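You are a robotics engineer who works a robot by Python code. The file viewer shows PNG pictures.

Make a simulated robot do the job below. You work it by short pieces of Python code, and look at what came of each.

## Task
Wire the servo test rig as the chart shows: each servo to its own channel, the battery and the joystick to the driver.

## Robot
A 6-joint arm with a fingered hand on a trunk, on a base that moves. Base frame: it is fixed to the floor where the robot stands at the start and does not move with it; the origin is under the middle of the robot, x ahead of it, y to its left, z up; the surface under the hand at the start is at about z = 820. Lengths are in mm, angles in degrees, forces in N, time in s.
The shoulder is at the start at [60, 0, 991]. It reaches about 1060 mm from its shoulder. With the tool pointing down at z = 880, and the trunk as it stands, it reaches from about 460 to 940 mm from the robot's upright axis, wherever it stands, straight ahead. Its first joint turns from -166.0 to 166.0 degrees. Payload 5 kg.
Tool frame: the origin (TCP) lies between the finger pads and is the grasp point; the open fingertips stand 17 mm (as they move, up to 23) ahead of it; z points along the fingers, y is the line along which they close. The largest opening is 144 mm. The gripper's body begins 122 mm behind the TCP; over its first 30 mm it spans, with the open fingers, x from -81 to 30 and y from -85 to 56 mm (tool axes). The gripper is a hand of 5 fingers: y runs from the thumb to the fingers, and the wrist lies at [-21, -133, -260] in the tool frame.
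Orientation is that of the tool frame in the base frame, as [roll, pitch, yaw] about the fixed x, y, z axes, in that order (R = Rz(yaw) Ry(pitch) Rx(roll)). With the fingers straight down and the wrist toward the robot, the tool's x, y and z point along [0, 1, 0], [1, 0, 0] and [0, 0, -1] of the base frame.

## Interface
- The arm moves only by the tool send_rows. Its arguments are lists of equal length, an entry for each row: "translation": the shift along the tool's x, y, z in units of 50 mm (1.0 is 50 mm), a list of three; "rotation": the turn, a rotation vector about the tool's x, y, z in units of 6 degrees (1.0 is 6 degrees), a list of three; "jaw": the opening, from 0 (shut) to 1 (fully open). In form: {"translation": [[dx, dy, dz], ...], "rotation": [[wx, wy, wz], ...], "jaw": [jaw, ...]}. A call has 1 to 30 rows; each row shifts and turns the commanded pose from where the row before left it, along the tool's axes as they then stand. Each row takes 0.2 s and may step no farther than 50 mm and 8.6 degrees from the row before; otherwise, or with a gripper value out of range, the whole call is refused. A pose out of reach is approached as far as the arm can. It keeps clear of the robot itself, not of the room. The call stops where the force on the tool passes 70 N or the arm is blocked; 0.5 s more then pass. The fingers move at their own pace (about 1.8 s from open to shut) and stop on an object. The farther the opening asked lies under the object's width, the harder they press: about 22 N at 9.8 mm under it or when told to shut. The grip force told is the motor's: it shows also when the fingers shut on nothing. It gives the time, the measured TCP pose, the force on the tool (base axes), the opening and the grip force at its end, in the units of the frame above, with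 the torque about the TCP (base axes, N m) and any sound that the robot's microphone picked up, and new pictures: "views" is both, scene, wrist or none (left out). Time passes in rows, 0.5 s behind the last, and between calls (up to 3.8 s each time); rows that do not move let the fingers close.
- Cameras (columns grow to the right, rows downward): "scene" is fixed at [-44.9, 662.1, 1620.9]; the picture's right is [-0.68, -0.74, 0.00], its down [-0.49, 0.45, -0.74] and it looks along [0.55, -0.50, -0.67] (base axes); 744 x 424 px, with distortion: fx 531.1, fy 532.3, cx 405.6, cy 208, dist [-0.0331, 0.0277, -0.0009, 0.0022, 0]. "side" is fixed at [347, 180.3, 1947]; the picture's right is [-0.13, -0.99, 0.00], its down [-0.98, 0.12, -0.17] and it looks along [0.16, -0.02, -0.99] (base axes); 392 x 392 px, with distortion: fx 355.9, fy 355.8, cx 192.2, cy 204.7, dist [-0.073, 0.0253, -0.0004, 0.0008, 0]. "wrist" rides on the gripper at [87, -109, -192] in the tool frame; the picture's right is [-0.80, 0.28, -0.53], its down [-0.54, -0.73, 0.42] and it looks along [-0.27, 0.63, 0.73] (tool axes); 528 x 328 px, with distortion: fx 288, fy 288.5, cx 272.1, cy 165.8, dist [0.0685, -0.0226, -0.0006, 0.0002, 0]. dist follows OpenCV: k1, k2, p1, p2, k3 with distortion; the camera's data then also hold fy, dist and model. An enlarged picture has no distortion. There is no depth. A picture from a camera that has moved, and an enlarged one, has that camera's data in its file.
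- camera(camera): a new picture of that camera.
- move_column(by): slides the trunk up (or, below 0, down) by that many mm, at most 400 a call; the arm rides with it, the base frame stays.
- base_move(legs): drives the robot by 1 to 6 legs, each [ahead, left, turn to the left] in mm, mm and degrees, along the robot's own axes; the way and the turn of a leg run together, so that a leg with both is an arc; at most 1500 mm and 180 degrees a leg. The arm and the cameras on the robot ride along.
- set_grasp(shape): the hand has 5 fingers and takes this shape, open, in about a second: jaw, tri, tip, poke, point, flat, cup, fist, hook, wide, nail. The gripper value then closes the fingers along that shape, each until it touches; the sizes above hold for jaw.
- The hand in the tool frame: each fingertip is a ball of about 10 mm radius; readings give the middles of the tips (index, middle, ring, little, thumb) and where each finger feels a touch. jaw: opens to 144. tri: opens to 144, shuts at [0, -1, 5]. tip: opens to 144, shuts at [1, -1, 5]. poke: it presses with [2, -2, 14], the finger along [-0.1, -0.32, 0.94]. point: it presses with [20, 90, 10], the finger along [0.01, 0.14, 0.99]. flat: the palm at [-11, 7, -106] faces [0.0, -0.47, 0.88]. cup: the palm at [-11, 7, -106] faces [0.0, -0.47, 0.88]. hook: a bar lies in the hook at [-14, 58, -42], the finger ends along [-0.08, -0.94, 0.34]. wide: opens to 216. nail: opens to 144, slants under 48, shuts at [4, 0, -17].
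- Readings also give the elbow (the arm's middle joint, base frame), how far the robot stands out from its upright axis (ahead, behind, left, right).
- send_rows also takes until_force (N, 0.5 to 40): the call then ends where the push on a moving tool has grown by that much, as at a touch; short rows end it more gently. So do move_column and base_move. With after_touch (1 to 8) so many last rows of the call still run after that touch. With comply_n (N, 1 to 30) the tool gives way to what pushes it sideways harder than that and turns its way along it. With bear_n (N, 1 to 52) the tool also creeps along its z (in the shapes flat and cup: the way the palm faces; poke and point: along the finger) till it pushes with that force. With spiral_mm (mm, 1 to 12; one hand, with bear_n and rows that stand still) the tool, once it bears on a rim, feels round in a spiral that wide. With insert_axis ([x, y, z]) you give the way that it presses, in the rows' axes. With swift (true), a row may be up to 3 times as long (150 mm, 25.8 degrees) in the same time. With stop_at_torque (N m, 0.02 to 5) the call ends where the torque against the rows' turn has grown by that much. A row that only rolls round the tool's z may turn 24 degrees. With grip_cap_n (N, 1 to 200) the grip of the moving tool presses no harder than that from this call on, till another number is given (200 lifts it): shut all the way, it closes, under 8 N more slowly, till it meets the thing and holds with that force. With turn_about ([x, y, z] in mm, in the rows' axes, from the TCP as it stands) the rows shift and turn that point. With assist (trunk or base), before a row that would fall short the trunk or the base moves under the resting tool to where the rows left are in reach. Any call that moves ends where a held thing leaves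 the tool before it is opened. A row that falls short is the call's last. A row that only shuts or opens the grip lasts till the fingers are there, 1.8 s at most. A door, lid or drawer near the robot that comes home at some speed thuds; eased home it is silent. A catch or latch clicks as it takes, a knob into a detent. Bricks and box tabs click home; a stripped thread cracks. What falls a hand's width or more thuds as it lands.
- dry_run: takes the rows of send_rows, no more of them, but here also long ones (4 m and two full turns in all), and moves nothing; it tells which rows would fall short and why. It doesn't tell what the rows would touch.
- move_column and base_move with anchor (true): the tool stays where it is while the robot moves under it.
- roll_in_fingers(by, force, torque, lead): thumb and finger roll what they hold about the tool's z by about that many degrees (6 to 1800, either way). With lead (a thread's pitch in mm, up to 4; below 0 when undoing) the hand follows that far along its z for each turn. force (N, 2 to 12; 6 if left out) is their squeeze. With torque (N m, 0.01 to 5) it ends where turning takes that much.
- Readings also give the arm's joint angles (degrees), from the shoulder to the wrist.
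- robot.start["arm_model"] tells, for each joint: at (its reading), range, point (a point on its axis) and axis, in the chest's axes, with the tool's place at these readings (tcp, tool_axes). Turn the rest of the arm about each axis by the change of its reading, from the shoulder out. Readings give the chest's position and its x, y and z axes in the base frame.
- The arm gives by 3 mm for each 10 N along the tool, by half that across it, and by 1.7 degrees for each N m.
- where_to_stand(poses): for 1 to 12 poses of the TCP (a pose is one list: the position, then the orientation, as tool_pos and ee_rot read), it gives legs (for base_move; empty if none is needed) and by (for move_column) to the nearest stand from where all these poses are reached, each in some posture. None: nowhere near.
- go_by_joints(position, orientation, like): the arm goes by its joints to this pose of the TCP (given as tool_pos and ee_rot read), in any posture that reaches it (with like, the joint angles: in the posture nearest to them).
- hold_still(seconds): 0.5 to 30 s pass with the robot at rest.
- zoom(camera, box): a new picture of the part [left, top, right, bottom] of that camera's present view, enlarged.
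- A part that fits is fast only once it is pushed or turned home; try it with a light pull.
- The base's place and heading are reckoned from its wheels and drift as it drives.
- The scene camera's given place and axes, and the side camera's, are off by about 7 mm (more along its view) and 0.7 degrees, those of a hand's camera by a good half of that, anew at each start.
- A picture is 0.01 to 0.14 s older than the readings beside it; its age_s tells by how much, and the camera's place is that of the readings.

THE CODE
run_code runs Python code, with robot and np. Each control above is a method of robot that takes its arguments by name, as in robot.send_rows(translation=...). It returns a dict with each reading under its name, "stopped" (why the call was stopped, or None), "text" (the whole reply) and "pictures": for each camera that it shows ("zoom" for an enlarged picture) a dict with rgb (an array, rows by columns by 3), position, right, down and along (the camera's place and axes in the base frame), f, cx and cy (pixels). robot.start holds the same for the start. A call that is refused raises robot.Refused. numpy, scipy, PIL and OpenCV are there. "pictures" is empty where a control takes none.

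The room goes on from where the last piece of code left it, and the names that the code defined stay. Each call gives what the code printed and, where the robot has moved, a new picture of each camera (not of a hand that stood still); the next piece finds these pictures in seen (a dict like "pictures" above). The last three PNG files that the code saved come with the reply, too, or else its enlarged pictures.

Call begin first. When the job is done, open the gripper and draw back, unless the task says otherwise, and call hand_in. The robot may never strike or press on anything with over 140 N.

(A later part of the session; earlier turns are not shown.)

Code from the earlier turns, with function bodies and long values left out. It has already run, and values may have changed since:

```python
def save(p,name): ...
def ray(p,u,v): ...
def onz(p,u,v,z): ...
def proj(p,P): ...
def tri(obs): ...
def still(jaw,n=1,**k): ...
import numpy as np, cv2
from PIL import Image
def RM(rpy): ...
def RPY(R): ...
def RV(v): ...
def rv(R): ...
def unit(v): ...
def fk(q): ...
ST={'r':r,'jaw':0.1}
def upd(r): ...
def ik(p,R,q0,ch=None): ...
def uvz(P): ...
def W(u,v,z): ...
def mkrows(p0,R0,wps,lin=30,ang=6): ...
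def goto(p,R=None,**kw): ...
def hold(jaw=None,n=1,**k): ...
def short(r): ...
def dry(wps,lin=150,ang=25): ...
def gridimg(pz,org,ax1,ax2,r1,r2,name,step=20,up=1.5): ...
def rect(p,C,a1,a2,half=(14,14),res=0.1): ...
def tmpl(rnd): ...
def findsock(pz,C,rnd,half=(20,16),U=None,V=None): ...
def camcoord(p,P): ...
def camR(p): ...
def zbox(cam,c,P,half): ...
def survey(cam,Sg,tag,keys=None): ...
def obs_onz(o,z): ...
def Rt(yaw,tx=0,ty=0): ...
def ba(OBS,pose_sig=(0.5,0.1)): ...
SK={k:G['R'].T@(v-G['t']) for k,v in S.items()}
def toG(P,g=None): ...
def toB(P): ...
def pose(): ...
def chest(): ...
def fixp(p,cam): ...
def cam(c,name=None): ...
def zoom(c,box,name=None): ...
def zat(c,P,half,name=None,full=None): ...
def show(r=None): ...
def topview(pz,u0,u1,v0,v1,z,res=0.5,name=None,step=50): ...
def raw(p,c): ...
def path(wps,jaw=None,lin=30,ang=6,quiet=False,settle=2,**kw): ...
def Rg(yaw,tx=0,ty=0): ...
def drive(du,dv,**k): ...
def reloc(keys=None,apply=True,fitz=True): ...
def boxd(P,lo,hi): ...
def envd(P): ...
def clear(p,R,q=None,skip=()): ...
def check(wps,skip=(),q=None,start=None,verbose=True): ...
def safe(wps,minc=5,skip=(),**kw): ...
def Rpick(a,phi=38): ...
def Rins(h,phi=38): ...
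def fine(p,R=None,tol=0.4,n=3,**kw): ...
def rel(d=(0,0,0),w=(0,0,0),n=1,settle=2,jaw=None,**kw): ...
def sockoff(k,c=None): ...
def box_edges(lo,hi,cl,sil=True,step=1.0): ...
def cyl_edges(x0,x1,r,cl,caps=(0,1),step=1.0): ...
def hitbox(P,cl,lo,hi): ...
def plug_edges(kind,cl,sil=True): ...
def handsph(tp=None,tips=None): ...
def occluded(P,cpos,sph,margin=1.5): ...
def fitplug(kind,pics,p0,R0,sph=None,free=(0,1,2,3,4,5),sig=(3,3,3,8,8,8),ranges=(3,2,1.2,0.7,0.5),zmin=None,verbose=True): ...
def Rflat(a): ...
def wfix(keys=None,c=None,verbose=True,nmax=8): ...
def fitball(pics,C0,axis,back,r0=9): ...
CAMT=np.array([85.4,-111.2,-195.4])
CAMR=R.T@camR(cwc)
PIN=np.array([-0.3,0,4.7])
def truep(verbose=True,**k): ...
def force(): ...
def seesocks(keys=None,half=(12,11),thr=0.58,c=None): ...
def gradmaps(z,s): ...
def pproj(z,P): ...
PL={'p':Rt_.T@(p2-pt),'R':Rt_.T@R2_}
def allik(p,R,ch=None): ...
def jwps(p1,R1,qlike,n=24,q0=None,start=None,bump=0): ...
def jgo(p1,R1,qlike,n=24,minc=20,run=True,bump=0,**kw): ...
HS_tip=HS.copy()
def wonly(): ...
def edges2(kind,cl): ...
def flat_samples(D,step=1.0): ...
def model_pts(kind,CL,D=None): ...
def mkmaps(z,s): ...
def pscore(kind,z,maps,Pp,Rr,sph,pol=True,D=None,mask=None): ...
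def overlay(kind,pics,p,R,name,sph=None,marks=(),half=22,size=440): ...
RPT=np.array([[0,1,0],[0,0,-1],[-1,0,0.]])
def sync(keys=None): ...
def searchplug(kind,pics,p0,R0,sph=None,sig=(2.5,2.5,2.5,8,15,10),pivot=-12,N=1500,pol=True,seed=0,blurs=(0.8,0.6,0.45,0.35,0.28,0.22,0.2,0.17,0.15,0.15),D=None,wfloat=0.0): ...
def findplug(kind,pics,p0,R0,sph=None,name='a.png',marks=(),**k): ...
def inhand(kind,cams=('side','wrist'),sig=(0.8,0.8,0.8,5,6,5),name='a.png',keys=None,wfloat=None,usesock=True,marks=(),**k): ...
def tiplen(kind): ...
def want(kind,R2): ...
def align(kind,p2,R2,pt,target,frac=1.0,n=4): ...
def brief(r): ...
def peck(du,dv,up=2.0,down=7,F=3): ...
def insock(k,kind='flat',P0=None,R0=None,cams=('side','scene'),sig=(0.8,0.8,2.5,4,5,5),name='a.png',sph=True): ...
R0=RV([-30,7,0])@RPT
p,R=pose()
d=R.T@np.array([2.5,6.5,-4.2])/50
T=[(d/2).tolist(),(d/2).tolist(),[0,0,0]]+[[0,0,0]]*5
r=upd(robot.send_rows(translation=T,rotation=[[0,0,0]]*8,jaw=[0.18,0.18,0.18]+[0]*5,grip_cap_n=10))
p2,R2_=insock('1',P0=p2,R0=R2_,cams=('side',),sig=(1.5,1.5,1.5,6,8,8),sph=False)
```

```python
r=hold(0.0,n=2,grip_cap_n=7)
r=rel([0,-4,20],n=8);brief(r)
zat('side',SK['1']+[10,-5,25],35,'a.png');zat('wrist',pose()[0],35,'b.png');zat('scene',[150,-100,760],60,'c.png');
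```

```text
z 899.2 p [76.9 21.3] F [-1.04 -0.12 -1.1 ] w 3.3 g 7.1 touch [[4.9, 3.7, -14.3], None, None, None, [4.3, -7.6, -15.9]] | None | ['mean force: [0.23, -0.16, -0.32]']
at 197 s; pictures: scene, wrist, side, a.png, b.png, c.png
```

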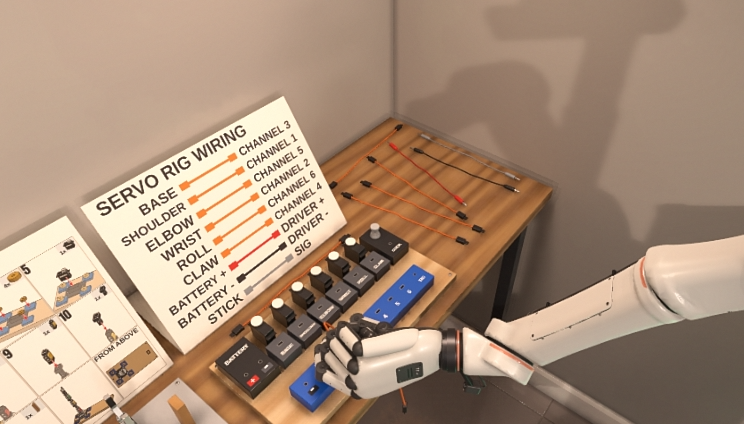

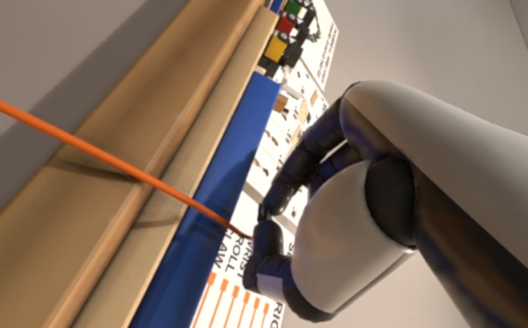

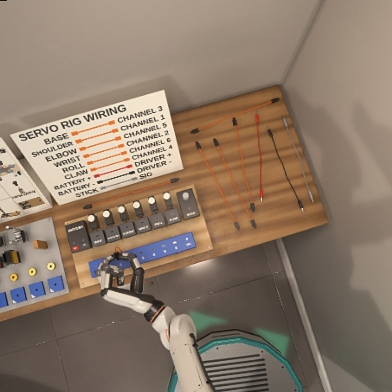

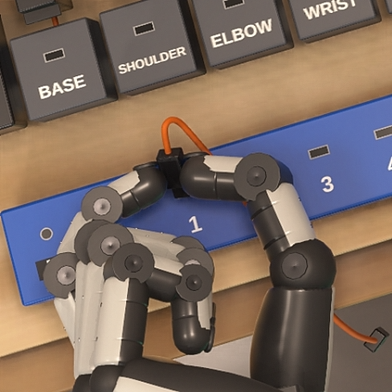

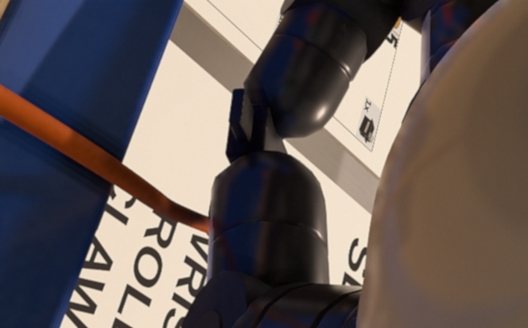

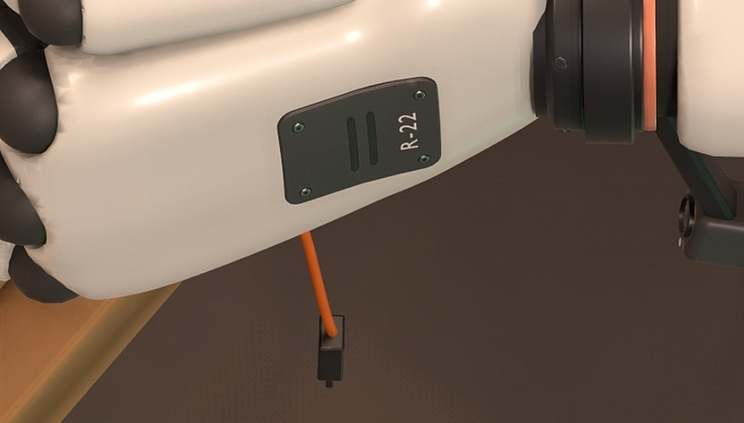

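```python
p,R=pose()
r=path([([130,-40,940],R),([150,-70,1000],R),([150,-70,1110],R)],lin=5,until_force=3)
print(r.get('touch'))
zat('scene',[150,-60,980],140,'a.png');zat('wrist',pose()[0],35,'b.png');
```

```text
t 210.1 p [ 150.41  -69.99 1106.95] x [-0.07 -0.15 -0.99] z [ 0.06  0.99 -0.15] F [-0.19  0.64  0.4 ] w 3.7 g 7.7 q [-13.1, -6.6, 0.0, 129.0, -40.2, -46.0, -28.3] 
[[4.7, 4.5, -13.6], None, None, None, [4.6, -7.4, -14.2]]
at 210 s; pictures: scene, wrist, side, a.png, b.png
```

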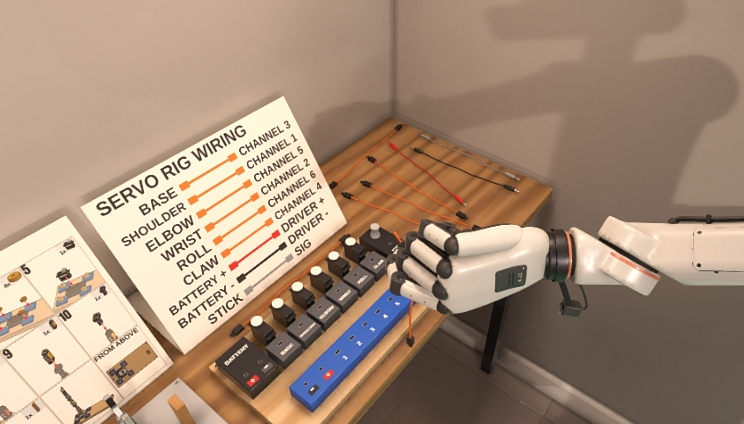

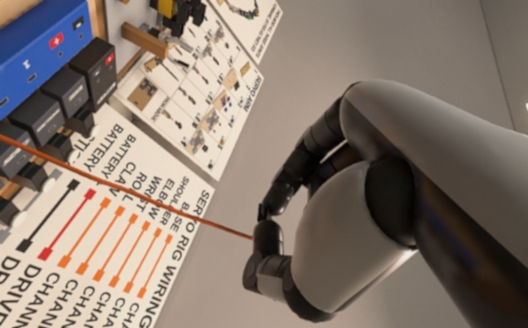

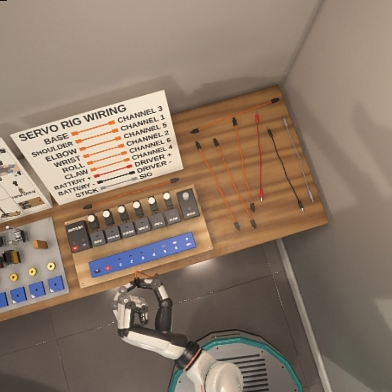

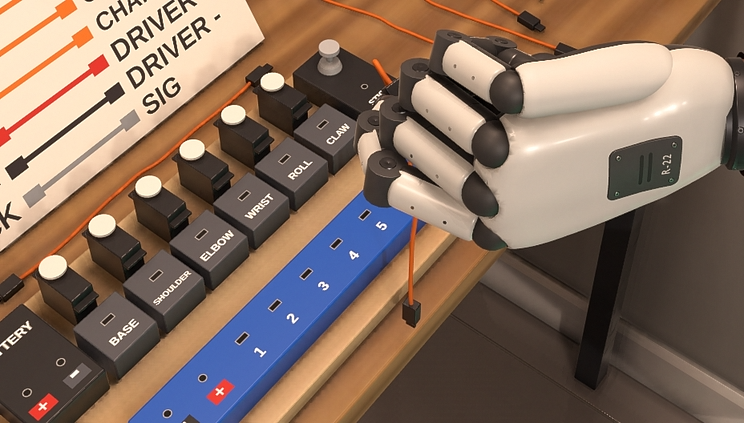

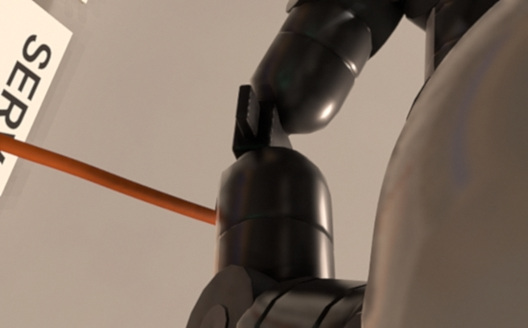

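```python
Ri=Rins([0,1,0],15)
r=safe([([150,-30,1150],Ri),([372,160,1150],Ri),([372,160,1060],Ri)],lin=12)
hold(n=6);print(ST['r']['width'])
zat('scene',[390,150,920],130,'a.png');zat('side',[390,150,900],100,'b.png');
```

```text
check: worst (166.0, 'knob', 'h2', [372.0, 160.0, 1060.0]) maxjstep 10.6 ikerr 0.0 qend [ 10.  38.   0.  72. -74. -65.  11.] min|J6| 42.0
t 219.9 p [ 371.68  159.2  1064.35] x [ 0.   -0.26 -0.97] z [-0.01  0.97 -0.26] F [ 0.37 -0.78 -0.2 ] w 3.7 g 7.3 q [9.7, 37.5, 0.0, 71.4, -73.8, -65.6, 11.7] 
3.7
at 221 s; pictures: scene, wrist, side, a.png, b.png
```

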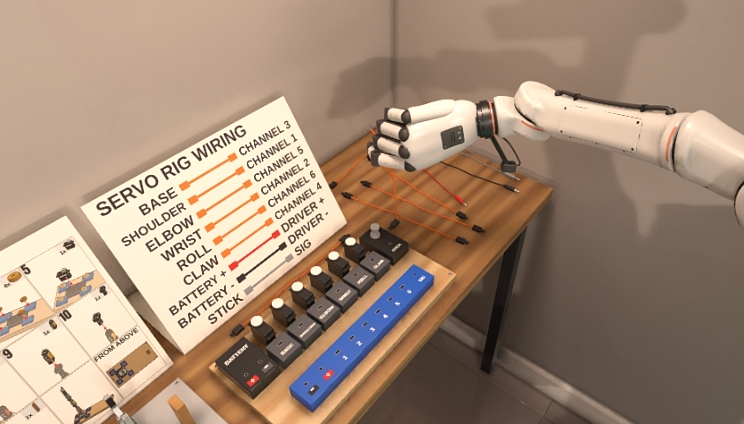

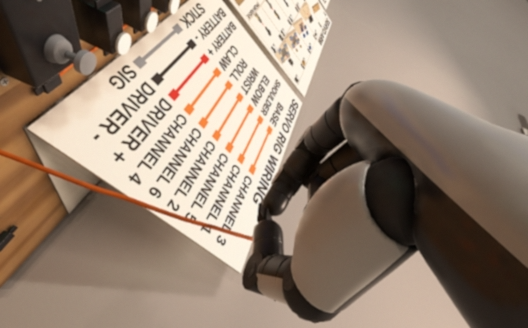

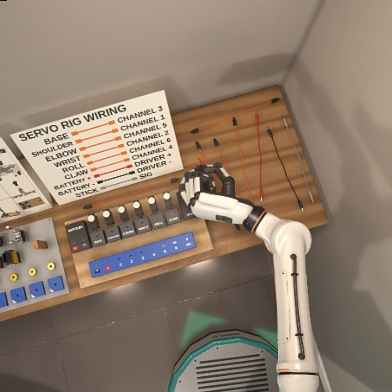

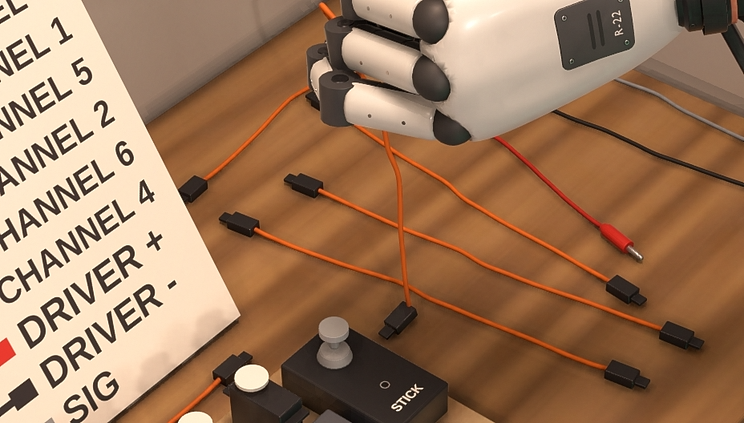

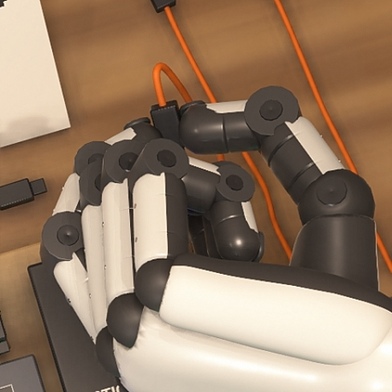

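```python
r=safe([([385,60,1045],Ri),([392,-20,990],Ri),([395,-80,905],Ri),([395,-108,850],Ri),([395,-112,785],Ri)],lin=10)
print(ST['r']['width'])
zat('scene',[395,0,820],130,'a.png');zat('side',[395,10,820],170,'b.png');
```

```text
check: worst (34.6, 'table', 'h10', [395.0, -109.0, 828.0]) maxjstep 5.3 ikerr 0.0 qend [ 25.  37.   0. 124. -52. -87. -37.] min|J6| 66.0
t 231.5 p [ 394.16 -112.91  783.75] x [ 0.   -0.26 -0.97] z [-0.    0.97 -0.26] F [1.09 1.03 0.4 ] w 3.7 g 7.0 q [25.1, 37.2, 0.0, 124.0, -52.2, -86.8, -36.8] 
3.7
at 232 s; pictures: scene, wrist, side, a.png, b.png
```

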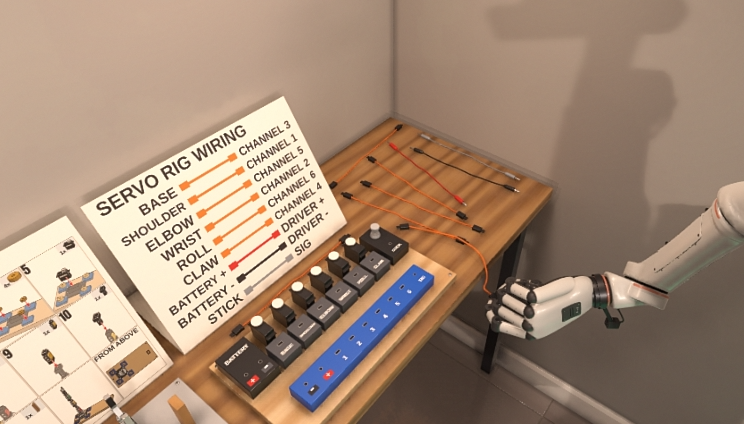

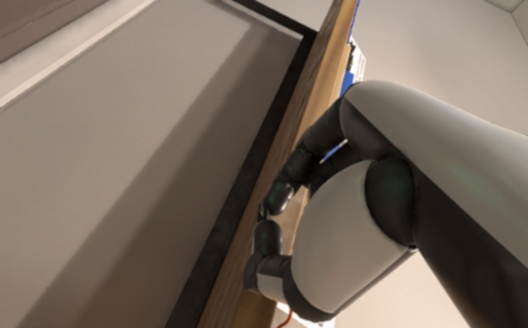

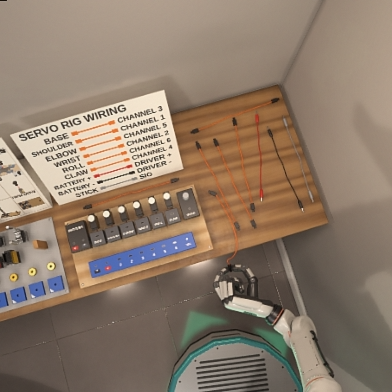

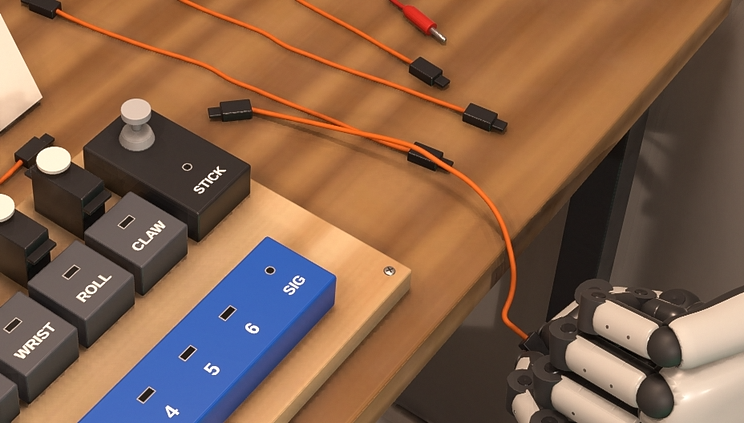

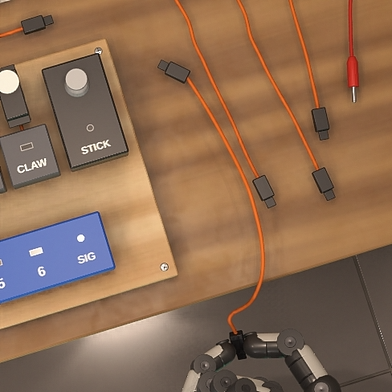

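```python
r=hold(0.2,n=3)
a=zat('side',[395,10,820],170,'a.png')
r=rel([0,-45,0],n=6);hold(n=10)
zat('scene',[395,-60,810],90,'b.png');zat('side',[395,10,820],170,'c.png');
```

```text
at 238 s; pictures: scene, wrist, side, a.png, b.png, c.png
```

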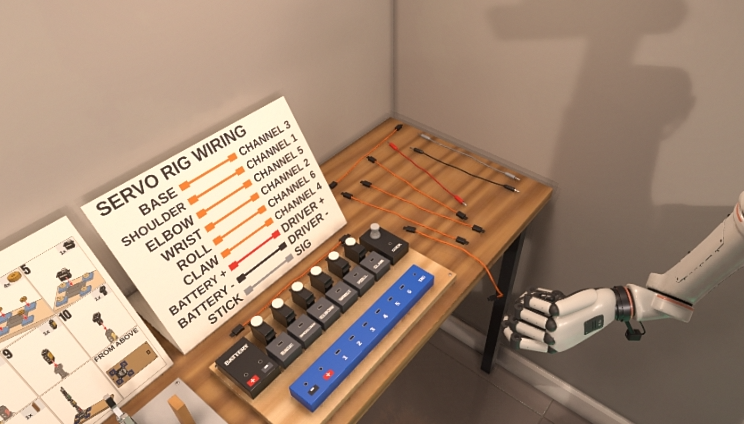

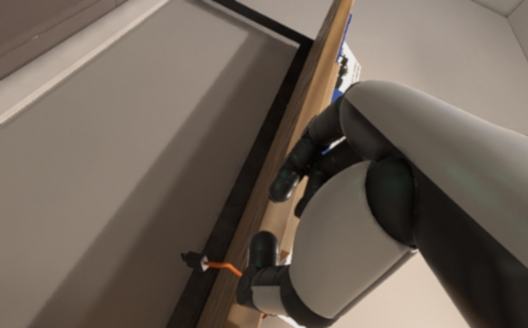

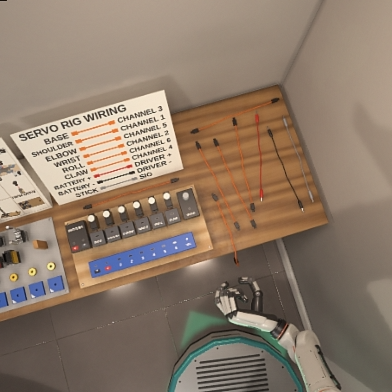

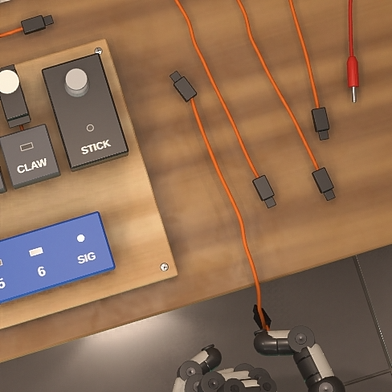

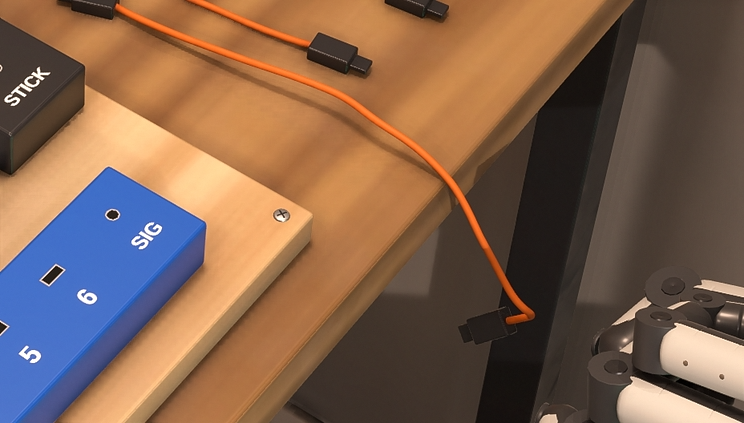

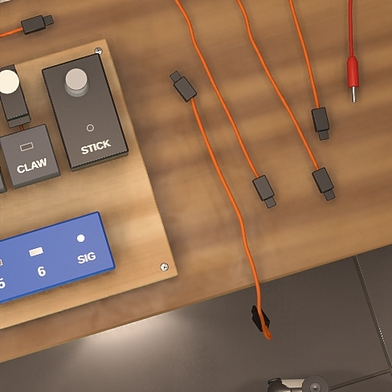

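```python
sf,df,wf=cam('scene'),cam('side'),cam('wrist')
C0,e=tri([(sf,492,297),(df,236,258),(wf,197,262)]);print(C0,e)
pics=[zat(c,C0,25) for c in('scene','side','wrist')]
def tile(pics,C0,name,half=25,size=440):
    out=[];A_=[]
    for z in pics:
        c=proj(z,C0)[0];sc_=z['f']/((C0-z['position'])@z['along']);k=size/(2*half*sc_)
        A=np.array([[k,0,size/2-k*c[0]],[0,k,size/2-k*c[1]]]);im=cv2.warpAffine(z['rgb'],A,(size,size),flags=cv2.INTER_CUBIC)
        out.append((255*(im/255.)**0.6).astype('u1'));A_.append(A)
    Image.fromarray(np.hstack(out)).save(name)
    def px(x,y):
        i=int(x//size);A=A_[i];return (pics[i],(x-i*size-A[0,2])/A[0,0],(y-A[1,2])/A[1,1])
    return px
px=tile(pics,C0,'a.png')
```

```text
[ 425.85 -103.76  743.23] [4.08, 3.78, 2.08]
at 238 s; pictures: a.png
```

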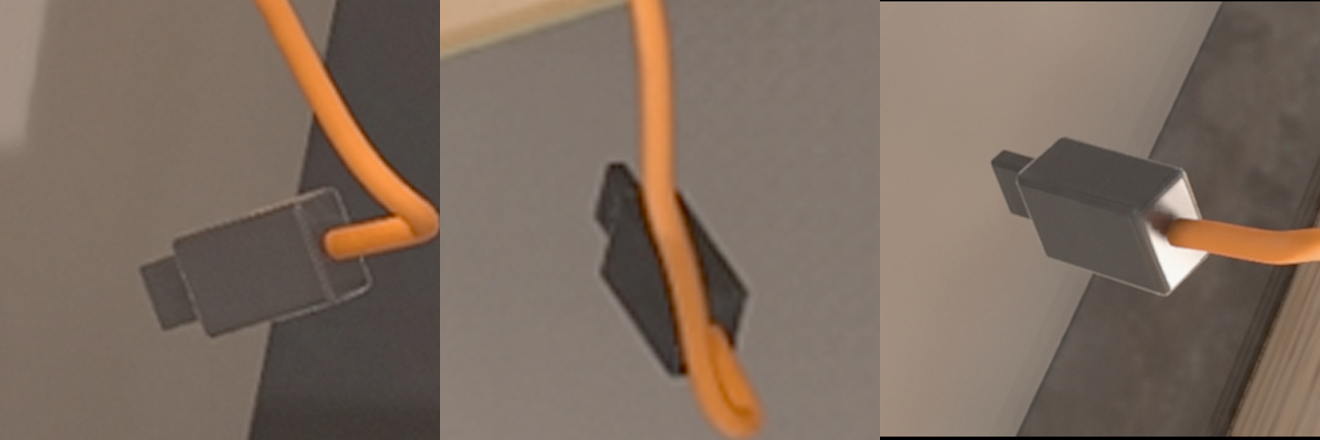

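```python
def globalplug(kind,pics,tipP,rearP,name='a.png',sph=None,wfloat=(2,2,2),pol=False,**k):
    a=unit(tipP-rearP);L=tiplen(kind);P0=tipP-L*a;res=[]
    y=unit(np.cross(a,[0.3,0.9,0.2]));R0=np.stack([a,y,np.cross(a,y)],1)
    fixed=[z for z in pics if z['cam']!='wrist']
    for ang in((0,45,90,135) if kind=='flat' else (0,)):
        res.append(searchplug(kind,pics,P0,R0@RV([ang,0,0]),sph,sig=(1,1,1,18,5,5),N=500,pol=pol,blurs=(0.8,0.6,0.45,0.35,0.28),wfloat=np.array(wfloat),**k)+(searchplug.off.copy(),))
    print([round(r_[2],2) for r_ in res]);p,R,s,off=max(res,key=lambda r_:r_[2])
    pics=[dict(z,position=z['position']+off*(z['cam']=='wrist')) for z in pics]
    p,R=findplug(kind,pics,p,R,sph,name=name,sig=(0.7,0.7,0.7,5,4,4),pol=pol,wfloat=np.array(wfloat)*0.4,**k);globalplug.off=off+searchplug.off
    return p,R
tipP,e1=tri([px(152,298),px(603,190)]);rearP,e2=tri([px(335,243),px(712,335)]);print(tipP,e1,rearP,e2,np.linalg.norm(tipP-rearP))
tw,e=tri([px(152,298),px(603,190),px(1010,182)]);print(tw,e)
d0=ray(*px(1175,232));o,d=d0;woff=(rearP-o)-d*((rearP-o)@d);print(woff)
pics[2]=dict(pics[2],position=pics[2]['position']+woff)
hp,hR=globalplug('flat',pics,tipP,rearP);print(globalplug.off+woff)
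```

```text
[422.2  -98.93 728.88] [0.01, 0.01] [ 426.9  -117.46  748.73] [0.09, 0.09] 27.556462087669534
[422.54 -98.79 730.79] [1.49, 0.55, 1.96]
[-1.07 -0.34 -2.88]
[np.float64(0.32), np.float64(0.43), np.float64(0.44), np.float64(0.43)]
plug [ 424.14 -104.1   733.66] d [0.02 0.01 0.03] hand off [ 0.08 -0.29  0.13] score 0.43 axis [-0.13  0.67 -0.73] wide [-0.38 -0.71 -0.59]
[-1.11 -0.7  -3.52]
at 238 s; pictures: a.png
```

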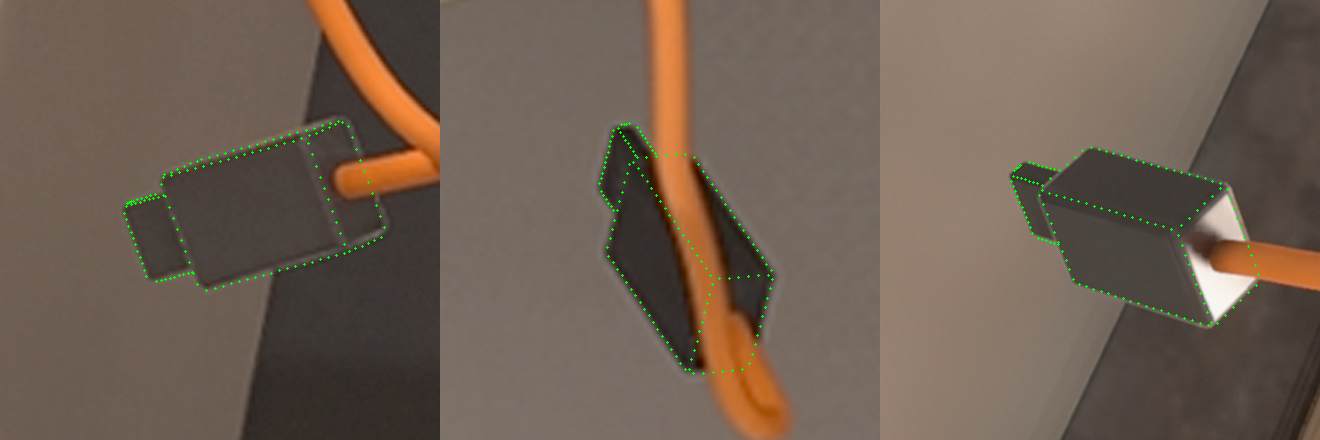

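```python
def Rgrasp(a,y,phi):
    a=unit(a);y=unit(y-a*(y@a));b=np.cross(a,y);c,s=np.cos(np.radians(phi)),np.sin(np.radians(phi))
    return np.stack([c*a-s*b,y,s*a+c*b],1)
HS=HS_tip
n_=hR[:,2]*np.sign(-hR[0,2]);Rg_=Rgrasp(hR[:,0],n_,45);Pg=hp-14.5*hR[:,0]
print(Rg_,Pg,clear(Pg-Rg_@PIN,Rg_)[:2],allik(Pg-Rg_@PIN,Rg_))
for cpos in([282,-756,990],[350,-650,990]):
  for k in('D-','1','6','BASE','CLAW'):
    for phi in(45,60):
        R=Rins([1,0,0],phi);p=SK[k]+[0,0,15]-R@PIN;print(cpos,k,phi,clear(p,R)[:3],*allik(p,R,(np.array(cpos,float),chest()[1])))
```

```text
[[-0.36 -0.91  0.18]
 [-0.03  0.2   0.98]
 [-0.93  0.35 -0.1 ]] [ 426.06 -113.88  744.19] [(45.5, 'table', 'h0'), (93.0, 'board', 'h2')] [array([ 26.,  57.,   0., 121.,  79., 120.,  71.]), array([  26.,   57.,    0.,  121.,  -20., -120.,  -28.])]
[282, -756, 990] D- 45 [(3.6, 'driver', 'h0'), (25.9, 'blocks', 'h2'), (30.1, 'board', 'h0')] [-49.  59.   0.  45. -84.  91.  12.] [ -49.   59.    0.   45.  150.  -91. -114.]
[282, -756, 990] D- 60 [(3.8, 'driver', 'h0'), (28.4, 'blocks', 'h2'), (30.3, 'board', 'h0')] [-46.  48.   0.  58. -70.  75.  23.] [ -46.   48.    0.   58.  152.  -75. -115.]
[282, -756, 990] 1 45 [(3.6, 'driver', 'h0'), (25.9, 'blocks', 'h2'), (30.1, 'board', 'h0')] [-45.  48.   0.  63. -83.  81.  20.] [ -45.   48.    0.   63.  143.  -81. -114.]
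[282, -756, 990] 1 60 [(3.8, 'driver', 'h0'), (28.4, 'blocks', 'h2'), (30.3, 'board', 'h0')] [-40.  40.   0.  71. -69.  66.  27.] [ -40.   40.    0.   71.  147.  -66. -116.]
[282, -756, 990] 6 45 [(3.6, 'driver', 'h0'), (25.9, 'blocks', 'h2'), (30.1, 'board', 'h0')] [-31.  35.   0.  87. -85.  62.  30.] [ -31.   35.    0.   87.  128.  -62. -116.]
[282, -756, 990] 6 60 [(3.8, 'driver', 'h0'), (28.3, 'blocks', 'h2'), (30.3, 'board', 'h0')] [-25.  29.   0.  90. -68.  49.  29.] [ -25.   29.    0.   90.  137.  -49. -125.]
[282, -756, 990] BASE 45 [(-4.6, 'servos', 'h1'), (3.6, 'blocks', 'h0'), (30.1, 'board', 'h0')]
[282, -756, 990] BASE 60 [(-3.4, 'servos', 'h1'), (3.8, 'blocks', 'h0'), (30.3, 'board', 'h0')] [-40.  68.   0.  22. -68.  84.   4.] [ -40.   68.    0.   22.  161.  -84. -128.]
[282, -756, 990] CLAW 45 [(-4.6, 'servos', 'h1'), (3.6, 'blocks', 'h0'), (30.1, 'board', 'h0')] [-27.  47.   0.  65. -80.  62.  18.] [ -27.   47.    0.   65.  134.  -62. -128.]
[282, -756, 990] CLAW 60 [(-3.4, 'servos', 'h1'), (3.8, 'blocks', 'h0'), (30.3, 'board', 'h0')] [-22.  43.   0.  68. -61.  52.  16.] [ -22.   43.    0.   68.  146.  -52. -137.]
[350, -650, 990] D- 45 [(3.6, 'driver', 'h0'), (25.9, 'blocks', 'h2'), (30.1, 'board', 'h0')] [-59.  52.   0.  57. -86.  98.  19.] [ -59.   52.    0.   57.  153.  -98. -102.]
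[350, -650, 990] D- 60 [(3.8, 'driver', 'h0'), (28.4, 'blocks', 'h2'), (30.3, 'board', 'h0')] [-56.  41.   0.  70. -73.  81.  32.] [ -56.   41.    0.   70.  153.  -81. -102.]
[350, -650, 990] 1 45 [(3.6, 'driver', 'h0'), (25.9, 'blocks', 'h2'), (30.1, 'board', 'h0')] [-55.  42.   0.  75. -85.  88.  27.] [ -55.   42.    0.   75.  147.  -88. -101.]
[350, -650, 990] 1 60 [(3.8, 'driver', 'h0'), (28.4, 'blocks', 'h2'), (30.3, 'board', 'h0')] [-51.  33.   0.  84. -73.  72.  37.] [ -51.   33.    0.   84.  147.  -72. -103.]
[350, -650, 990] 6 45 [(3.6, 'driver', 'h0'), (25.9, 'blocks', 'h2'), (30.1, 'board', 'h0')] [-42.  25.   0. 101. -87.  70.  38.] [ -42.   25.    0.  101.  131.  -70. -104.]
[350, -650, 990] 6 60 [(3.8, 'driver', 'h0'), (28.3, 'blocks', 'h2'), (30.3, 'board', 'h0')] [-36.  18.   0. 106. -74.  54.  41.] [ -36.   18.    0.  106.  135.  -54. -110.]
[350, -650, 990] BASE 45 [(-4.6, 'servos', 'h1'), (3.6, 'blocks', 'h0'), (30.1, 'board', 'h0')] [-53.  63.   0.  37. -86.  97.   8.] [ -53.   63.    0.   37.  153.  -97. -113.]
[350, -650, 990] BASE 60 [(-3.4, 'servos', 'h1'), (3.8, 'blocks', 'h0'), (30.3, 'board', 'h0')] [-49.  51.   0.  54. -71.  80.  23.] [ -49.   51.    0.   54.  154.  -80. -112.]
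[350, -650, 990] CLAW 45 [(-4.6, 'servos', 'h1'), (3.6, 'blocks', 'h0'), (30.1, 'board', 'h0')] [-36.  35.   0.  86. -85.  67.  30.] [ -36.   35.    0.   86.  132.  -67. -113.]
[350, -650, 990] CLAW 60 [(-3.4, 'servos', 'h1'), (3.8, 'blocks', 'h0'), (30.3, 'board', 'h0')] [-31.  29.   0.  90. -70.  53.  32.] [ -31.   29.    0.   90.  138.  -53. -120.]
at 238 s; pictures: none, as the robot has not moved
```

```python
rel([0,-30,0],n=3)
upd(robot.set_grasp(shape='tip'));hold(0.17,n=2,grip_cap_n=200)
pre=Pg-Rg_@PIN-25*Rg_[:,2]
r=safe([(pre-20*Rg_[:,2],Rg_),(pre,Rg_)],lin=12)
def hanglook(kind,p0,R0,cams=('scene','side','wrist'),sig=(1.5,1.5,1.5,6,6,6),wfloat=(2.5,2.5,2.5),name='a.png',pol=False):
    c=cam('wrist');Rt_=camR(c)@CAMR.T;pt=c['position']-Rt_@CAMT
    pics=[zat(k,p0,20) for k in cams];pics=[z for z in pics if z is not None]
    p,R=findplug(kind,pics,p0,R0,handsph((pt,Rt_)),sig=sig,wfloat=np.array(wfloat),pol=pol,name=name)
    pt=pt+searchplug.off;print('true tool',pt,'minus reading',pt-pose()[0]);return p,R,pt,Rt_
hp2,hR2,pt,Rt_=hanglook('flat',hp,hR,sig=(2.5,2.5,2.5,6,6,6))
print(Rt_.T@(hp2-14.5*hR2[:,0]-pt)-PIN,ST['r']['fingertips'])
```

```text
check: worst (60.2, 'table', 'h0', [421.0, -143.0, 747.0]) maxjstep 8.0 ikerr 0.0 qend [  28.   56.    0.  125.  -21. -122.  -29.] min|J6| 96.0
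t 245.6 p [ 419.84 -141.45  749.05] x [-0.36 -0.03 -0.93] z [ 0.18  0.98 -0.1 ] F [-0.79  0.14  0.2 ] w 25.0 g 0.1 q [28.1, 55.7, 0.0, 125.0, -20.7, -121.6, -28.9] 
plug [ 424.15 -104.19  733.86] d [ 0.01 -0.09  0.2 ] hand off [-1.02  1.27 -2.41] score 0.39 axis [-0.13  0.68 -0.72] wide [-0.38 -0.71 -0.6 ]
true tool [ 419.31 -139.03  747.29] minus reading [-0.53  2.42 -1.76]
[-0.06 -2.2  21.26] [[1.4, 21.4, 6.3], [-11.2, -4.9, -66.7], [-34.9, -9.7, -79.8], [-51.6, -12.1, -88.2], [0.5, -23.9, 4.2]]
at 246 s; pictures: scene, wrist, side, a.png
```

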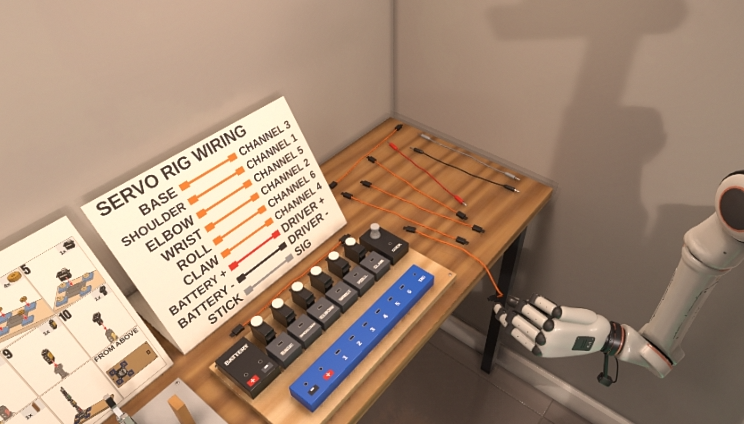

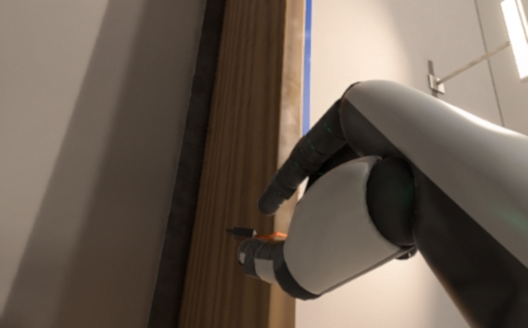

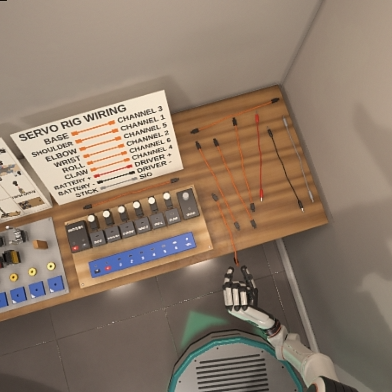

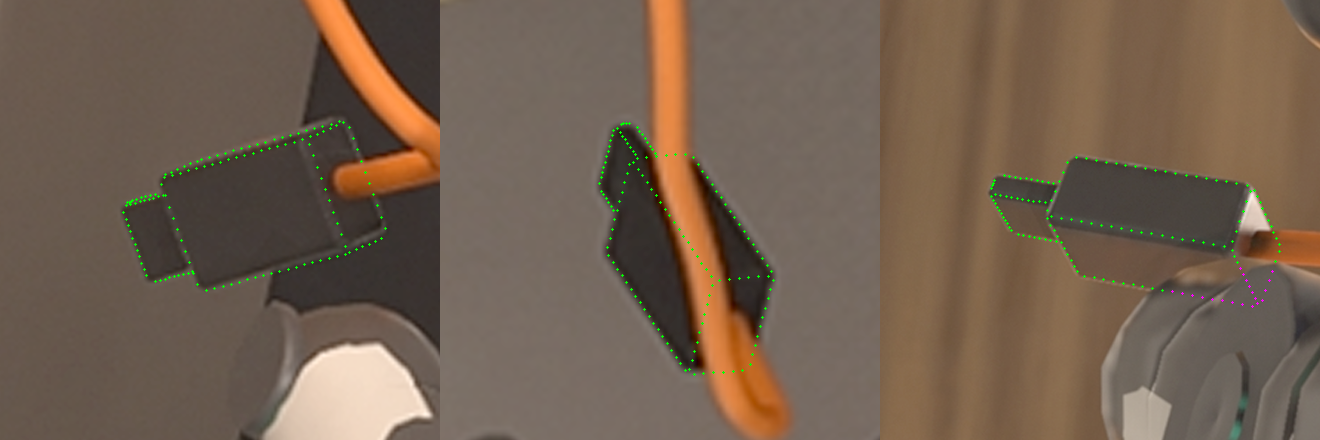

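```python
PIN=np.array([1.0,-0.5,5.0])
d=(hp2-14.5*hR2[:,0])-(pt+Rt_@PIN);print(d)
rel(d,n=5,settle=3)
hp3,hR3,pt,Rt_=hanglook('flat',hp2,hR2,sig=(1.5,1.5,1.5,5,5,5))
print(Rt_.T@(hp3-14.5*hR3[:,0]-pt)-PIN)
def ballsview(C0,name,pt,Rt_,cams=('scene','side'),marks=()):
    out=[]
    for c in cams:
        z=zat(c,C0,25);px_=proj(z,C0)[0];sc_=z['f']/((C0-z['position'])@z['along']);k=440/(70*sc_)
        A=np.array([[k,0,220-k*px_[0]],[0,k,220-k*px_[1]]]);im=(255*(cv2.warpAffine(z['rgb'],A,(440,440),flags=cv2.INTER_CUBIC)/255.)**.7).astype('u1')
        for i,rr in((0,9.8),(4,11.1)):
            q=proj(z,pt+Rt_@np.array(ST['r']['fingertips'][i]))[0]*k+A[:,2];cv2.circle(im,(int(q[0]),int(q[1])),int(rr*sc_*k),(0,255,0),1)
        out.append(im)
    Image.fromarray(np.hstack(out)).save(name)
ballsview(hp3-14*hR3[:,0],'b.png',pt,Rt_)
```

```text
[ 5.79 20.21 -1.39]
plug [ 424.24 -104.32  733.69] d [ 0.08 -0.14 -0.17] hand off [-0.61 -0.35 -4.8 ] score 0.4 axis [-0.13  0.67 -0.73] wide [-0.4  -0.71 -0.58]
true tool [ 426.7  -120.1   743.97] minus reading [-0.43  1.71 -3.08]
[-1.21  2.32  0.76]
at 247 s; pictures: scene, wrist, side, a.png, b.png
```

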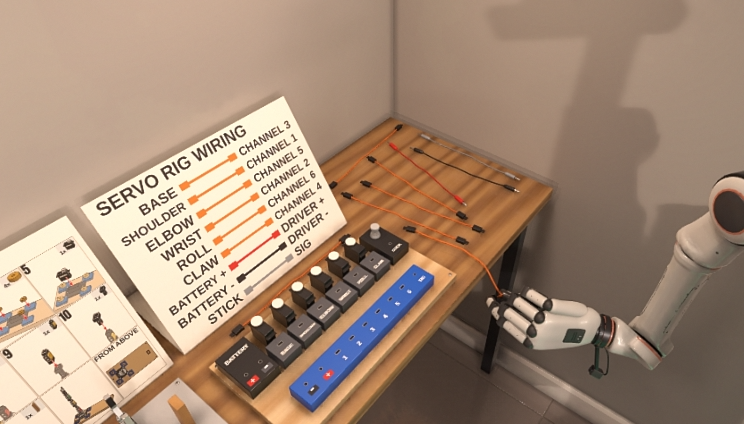

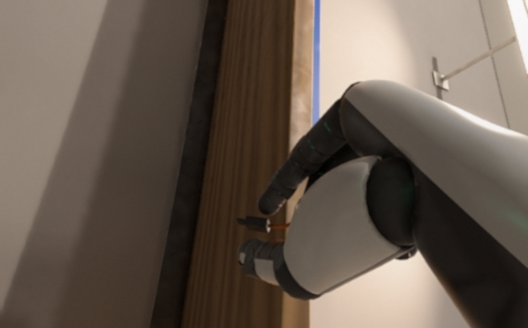

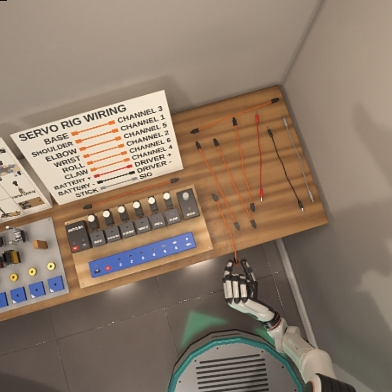

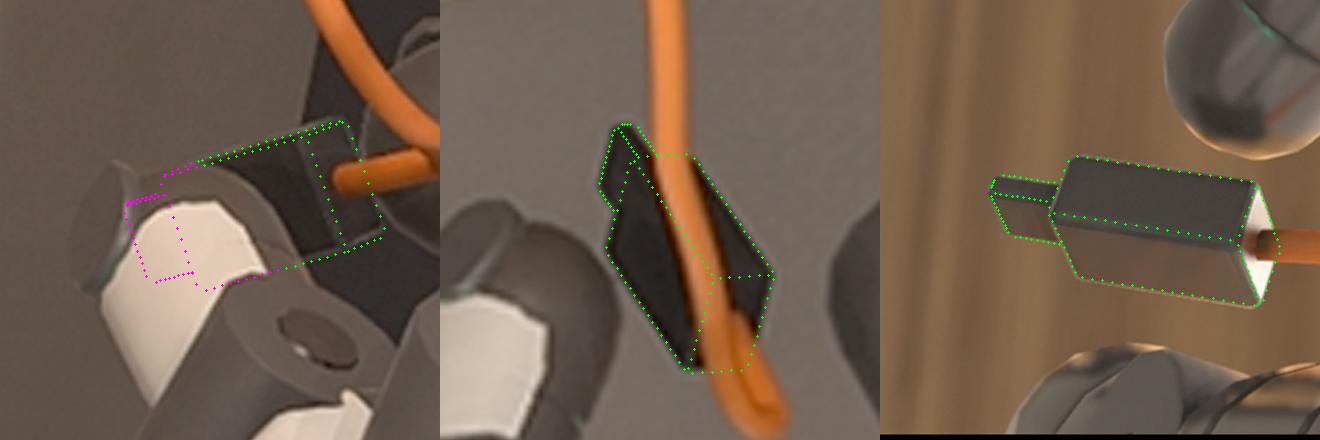

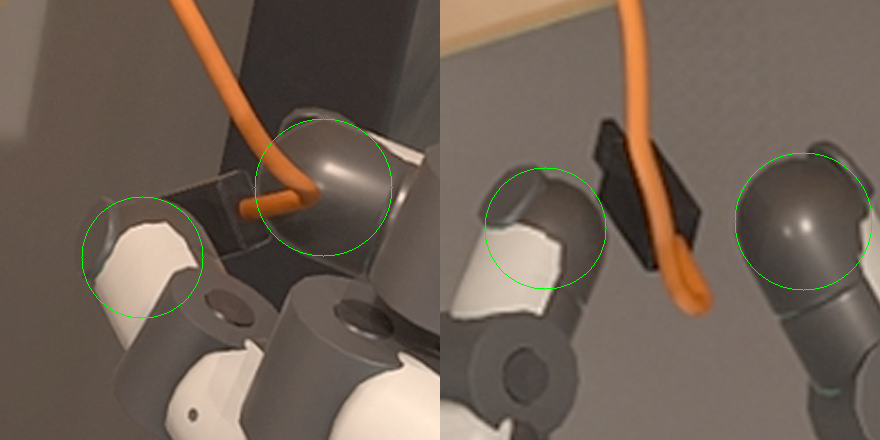

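```python
rel(Rt_@np.array([-1.0,2.0,0.6]),settle=2)
r=hold(0.0,n=4,grip_cap_n=6);brief(r);print(r['fingertips'])
r=hold(0.0,n=4,grip_cap_n=18);brief(r);print(r['fingertips'])
hp4,hR4,pt,Rt_=hanglook('flat',hp3,hR3,sig=(1.5,1.5,1.5,8,8,8),wfloat=(1.5,1.5,2.5))
PL.update(p=Rt_.T@(hp4-pt),R=Rt_.T@hR4);print(PL)
```

```text
z 747.0 p [ 425.57 -120.83] F [-0.2   0.03  0.7 ] w 2.7 g 6.0 touch [[1.3, 4.2, 5.0], None, None, None, [0.6, -3.9, 5.3]] | None | ['mean force: [-0.16, 0.05, -0.14]']
[[2.8, 11.5, 5.1], [-11.7, -5.2, -78.1], [-35.2, -8.7, -88.7], [-50.9, -9.3, -97.4], [-0.4, -13.2, 4.4]]
z 747.0 p [ 425.57 -120.83] F [-1.51  0.06 -0.1 ] w 1.7 g 17.9 touch [[1.8, 4.3, 5.3], None, None, None, [1.1, -3.9, 5.1]] | None | ['mean force: [0.2, -0.22, -0.03]']
[[3.0, 11.1, 6.2], [-12.5, -2.6, -83.5], [-35.9, -5.8, -92.3], [-53.2, -7.9, -99.0], [-0.5, -11.4, 3.8]]
plug [ 426.98 -104.79  733.8 ] d [ 2.74 -0.47  0.12] hand off [-0.11 -0.69 -2.73] score 0.32 axis [ 0.    0.65 -0.76] wide [-0.33 -0.72 -0.61]
true tool [ 426.04 -120.    745.89] minus reading [ 0.47  0.83 -1.16]
{'p': array([10.49, -2.04, 16.25]), 'R': array([[ 0.69,  0.71,  0.14],
       [-0.14, -0.06,  0.99],
       [ 0.71, -0.7 ,  0.05]])}
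at 251 s; pictures: scene, wrist, side, a.png
```

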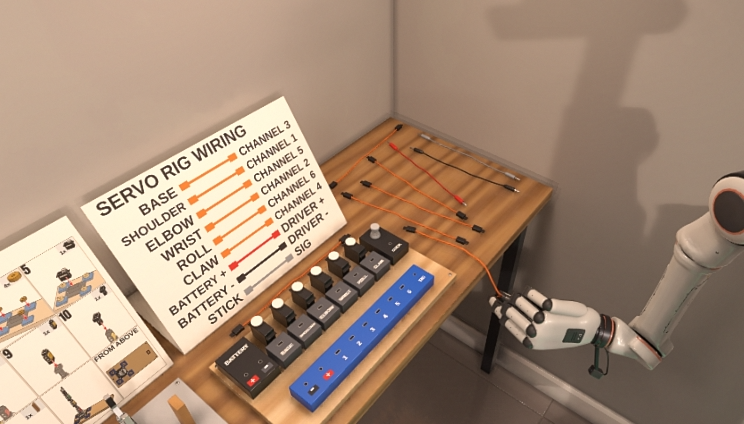

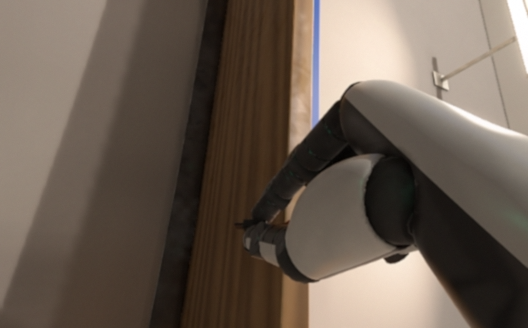

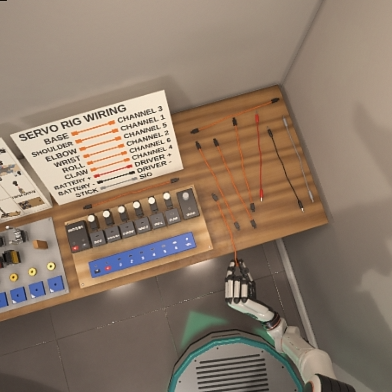

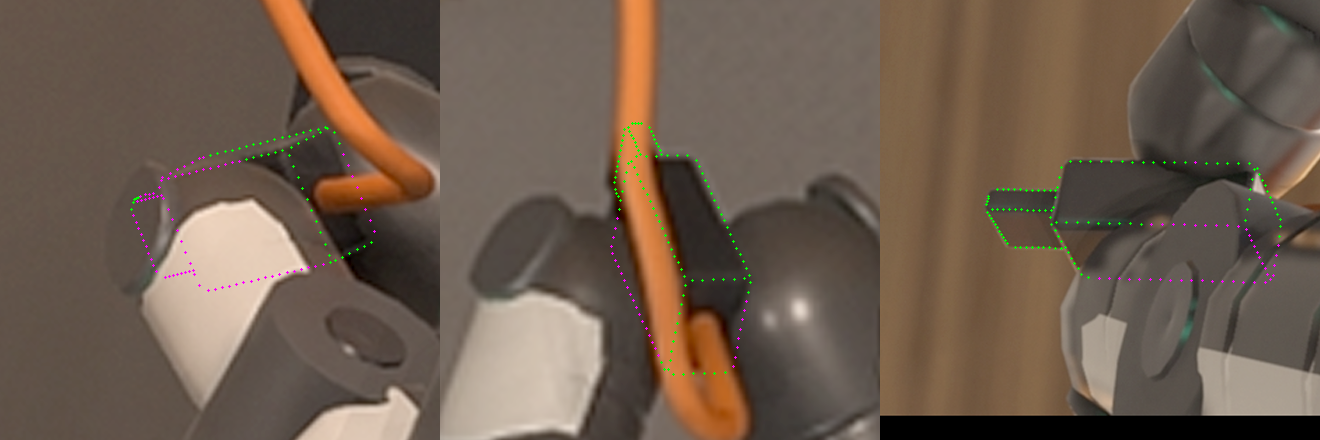

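```python
def Rtool(kind,h):
    """tool orientation that seats the held plug, nearest to fingers pointing along h"""
    a=PL['R'][:,0];phi=np.degrees(np.arctan2(a[2],a[0]));Rn=Rins(h,phi)
    if kind=='flat':
        c=[RPT@RV([t,0,0])@PL['R'].T for t in(0,180)];return min(c,key=lambda R:np.linalg.norm(rv(R@Rn.T)))
    return want('round',Rn@PL['R'])@Rn
def toolat(kind,R,tip): return np.array(tip,float)-R@(PL['p']+tiplen(kind)*PL['R'][:,0])
Ri=Rtool('flat',[1,0,0]);print(Ri,allik(toolat('flat',Ri,SK['1']),Ri))
p,R=pose()
r=safe([([424,-125,860],R),([410,-60,980],R),([400,0,1130],R)],lin=12)
r=jgo([330,0,1130],Ri,[-20,10,0,100,-80,60,30],n=30)
print(ST['r']['width'])
zat('scene',[330,0,1020],160,'a.png');
```

```text
[[-0.71  0.06  0.7 ]
 [ 0.14  0.99  0.05]
 [-0.69  0.14 -0.71]] [array([-46.,  47.,   0.,  67., -90.,  82.,  32.]), array([ -46.,   47.,    0.,   67.,  137.,  -82., -101.])]
check: worst (24.2, 'table', 'h0', [425.0, -122.0, 792.0]) maxjstep 4.0 ikerr 0.0 qend [ 15.  10.   0. 115. -37. -75.  -5.] min|J6| 75.0
t 259.3 p [ 400.6    -2.07 1130.55] x [-0.37 -0.02 -0.93] z [ 0.18  0.98 -0.09] F [ 0.21 -0.54 -0.8 ] w 0.1 g 18.0 q [15.3, 10.1, 0.0, 115.1, -36.2, -75.0, -4.9] 
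q1 [-24.  19.   0.  77. -78.  69.   7.] 0.0
clear (199.0, 'wallR', 'h37') J2min -1.0 J4max 116.0 min tool z-down 0.14
every row is in reach
t 268.4 p [ 331.26    2.51 1130.15] x [-0.71  0.14 -0.69] z [ 0.7   0.05 -0.71] F [-0.19  0.64 -0.4 ] w 0.1 g 18.1 q [-23.6, 19.2, 0.0, 76.2, -78.0, 68.7, 6.7] 
0.1
at 268 s; pictures: scene, wrist, side, a.png
```

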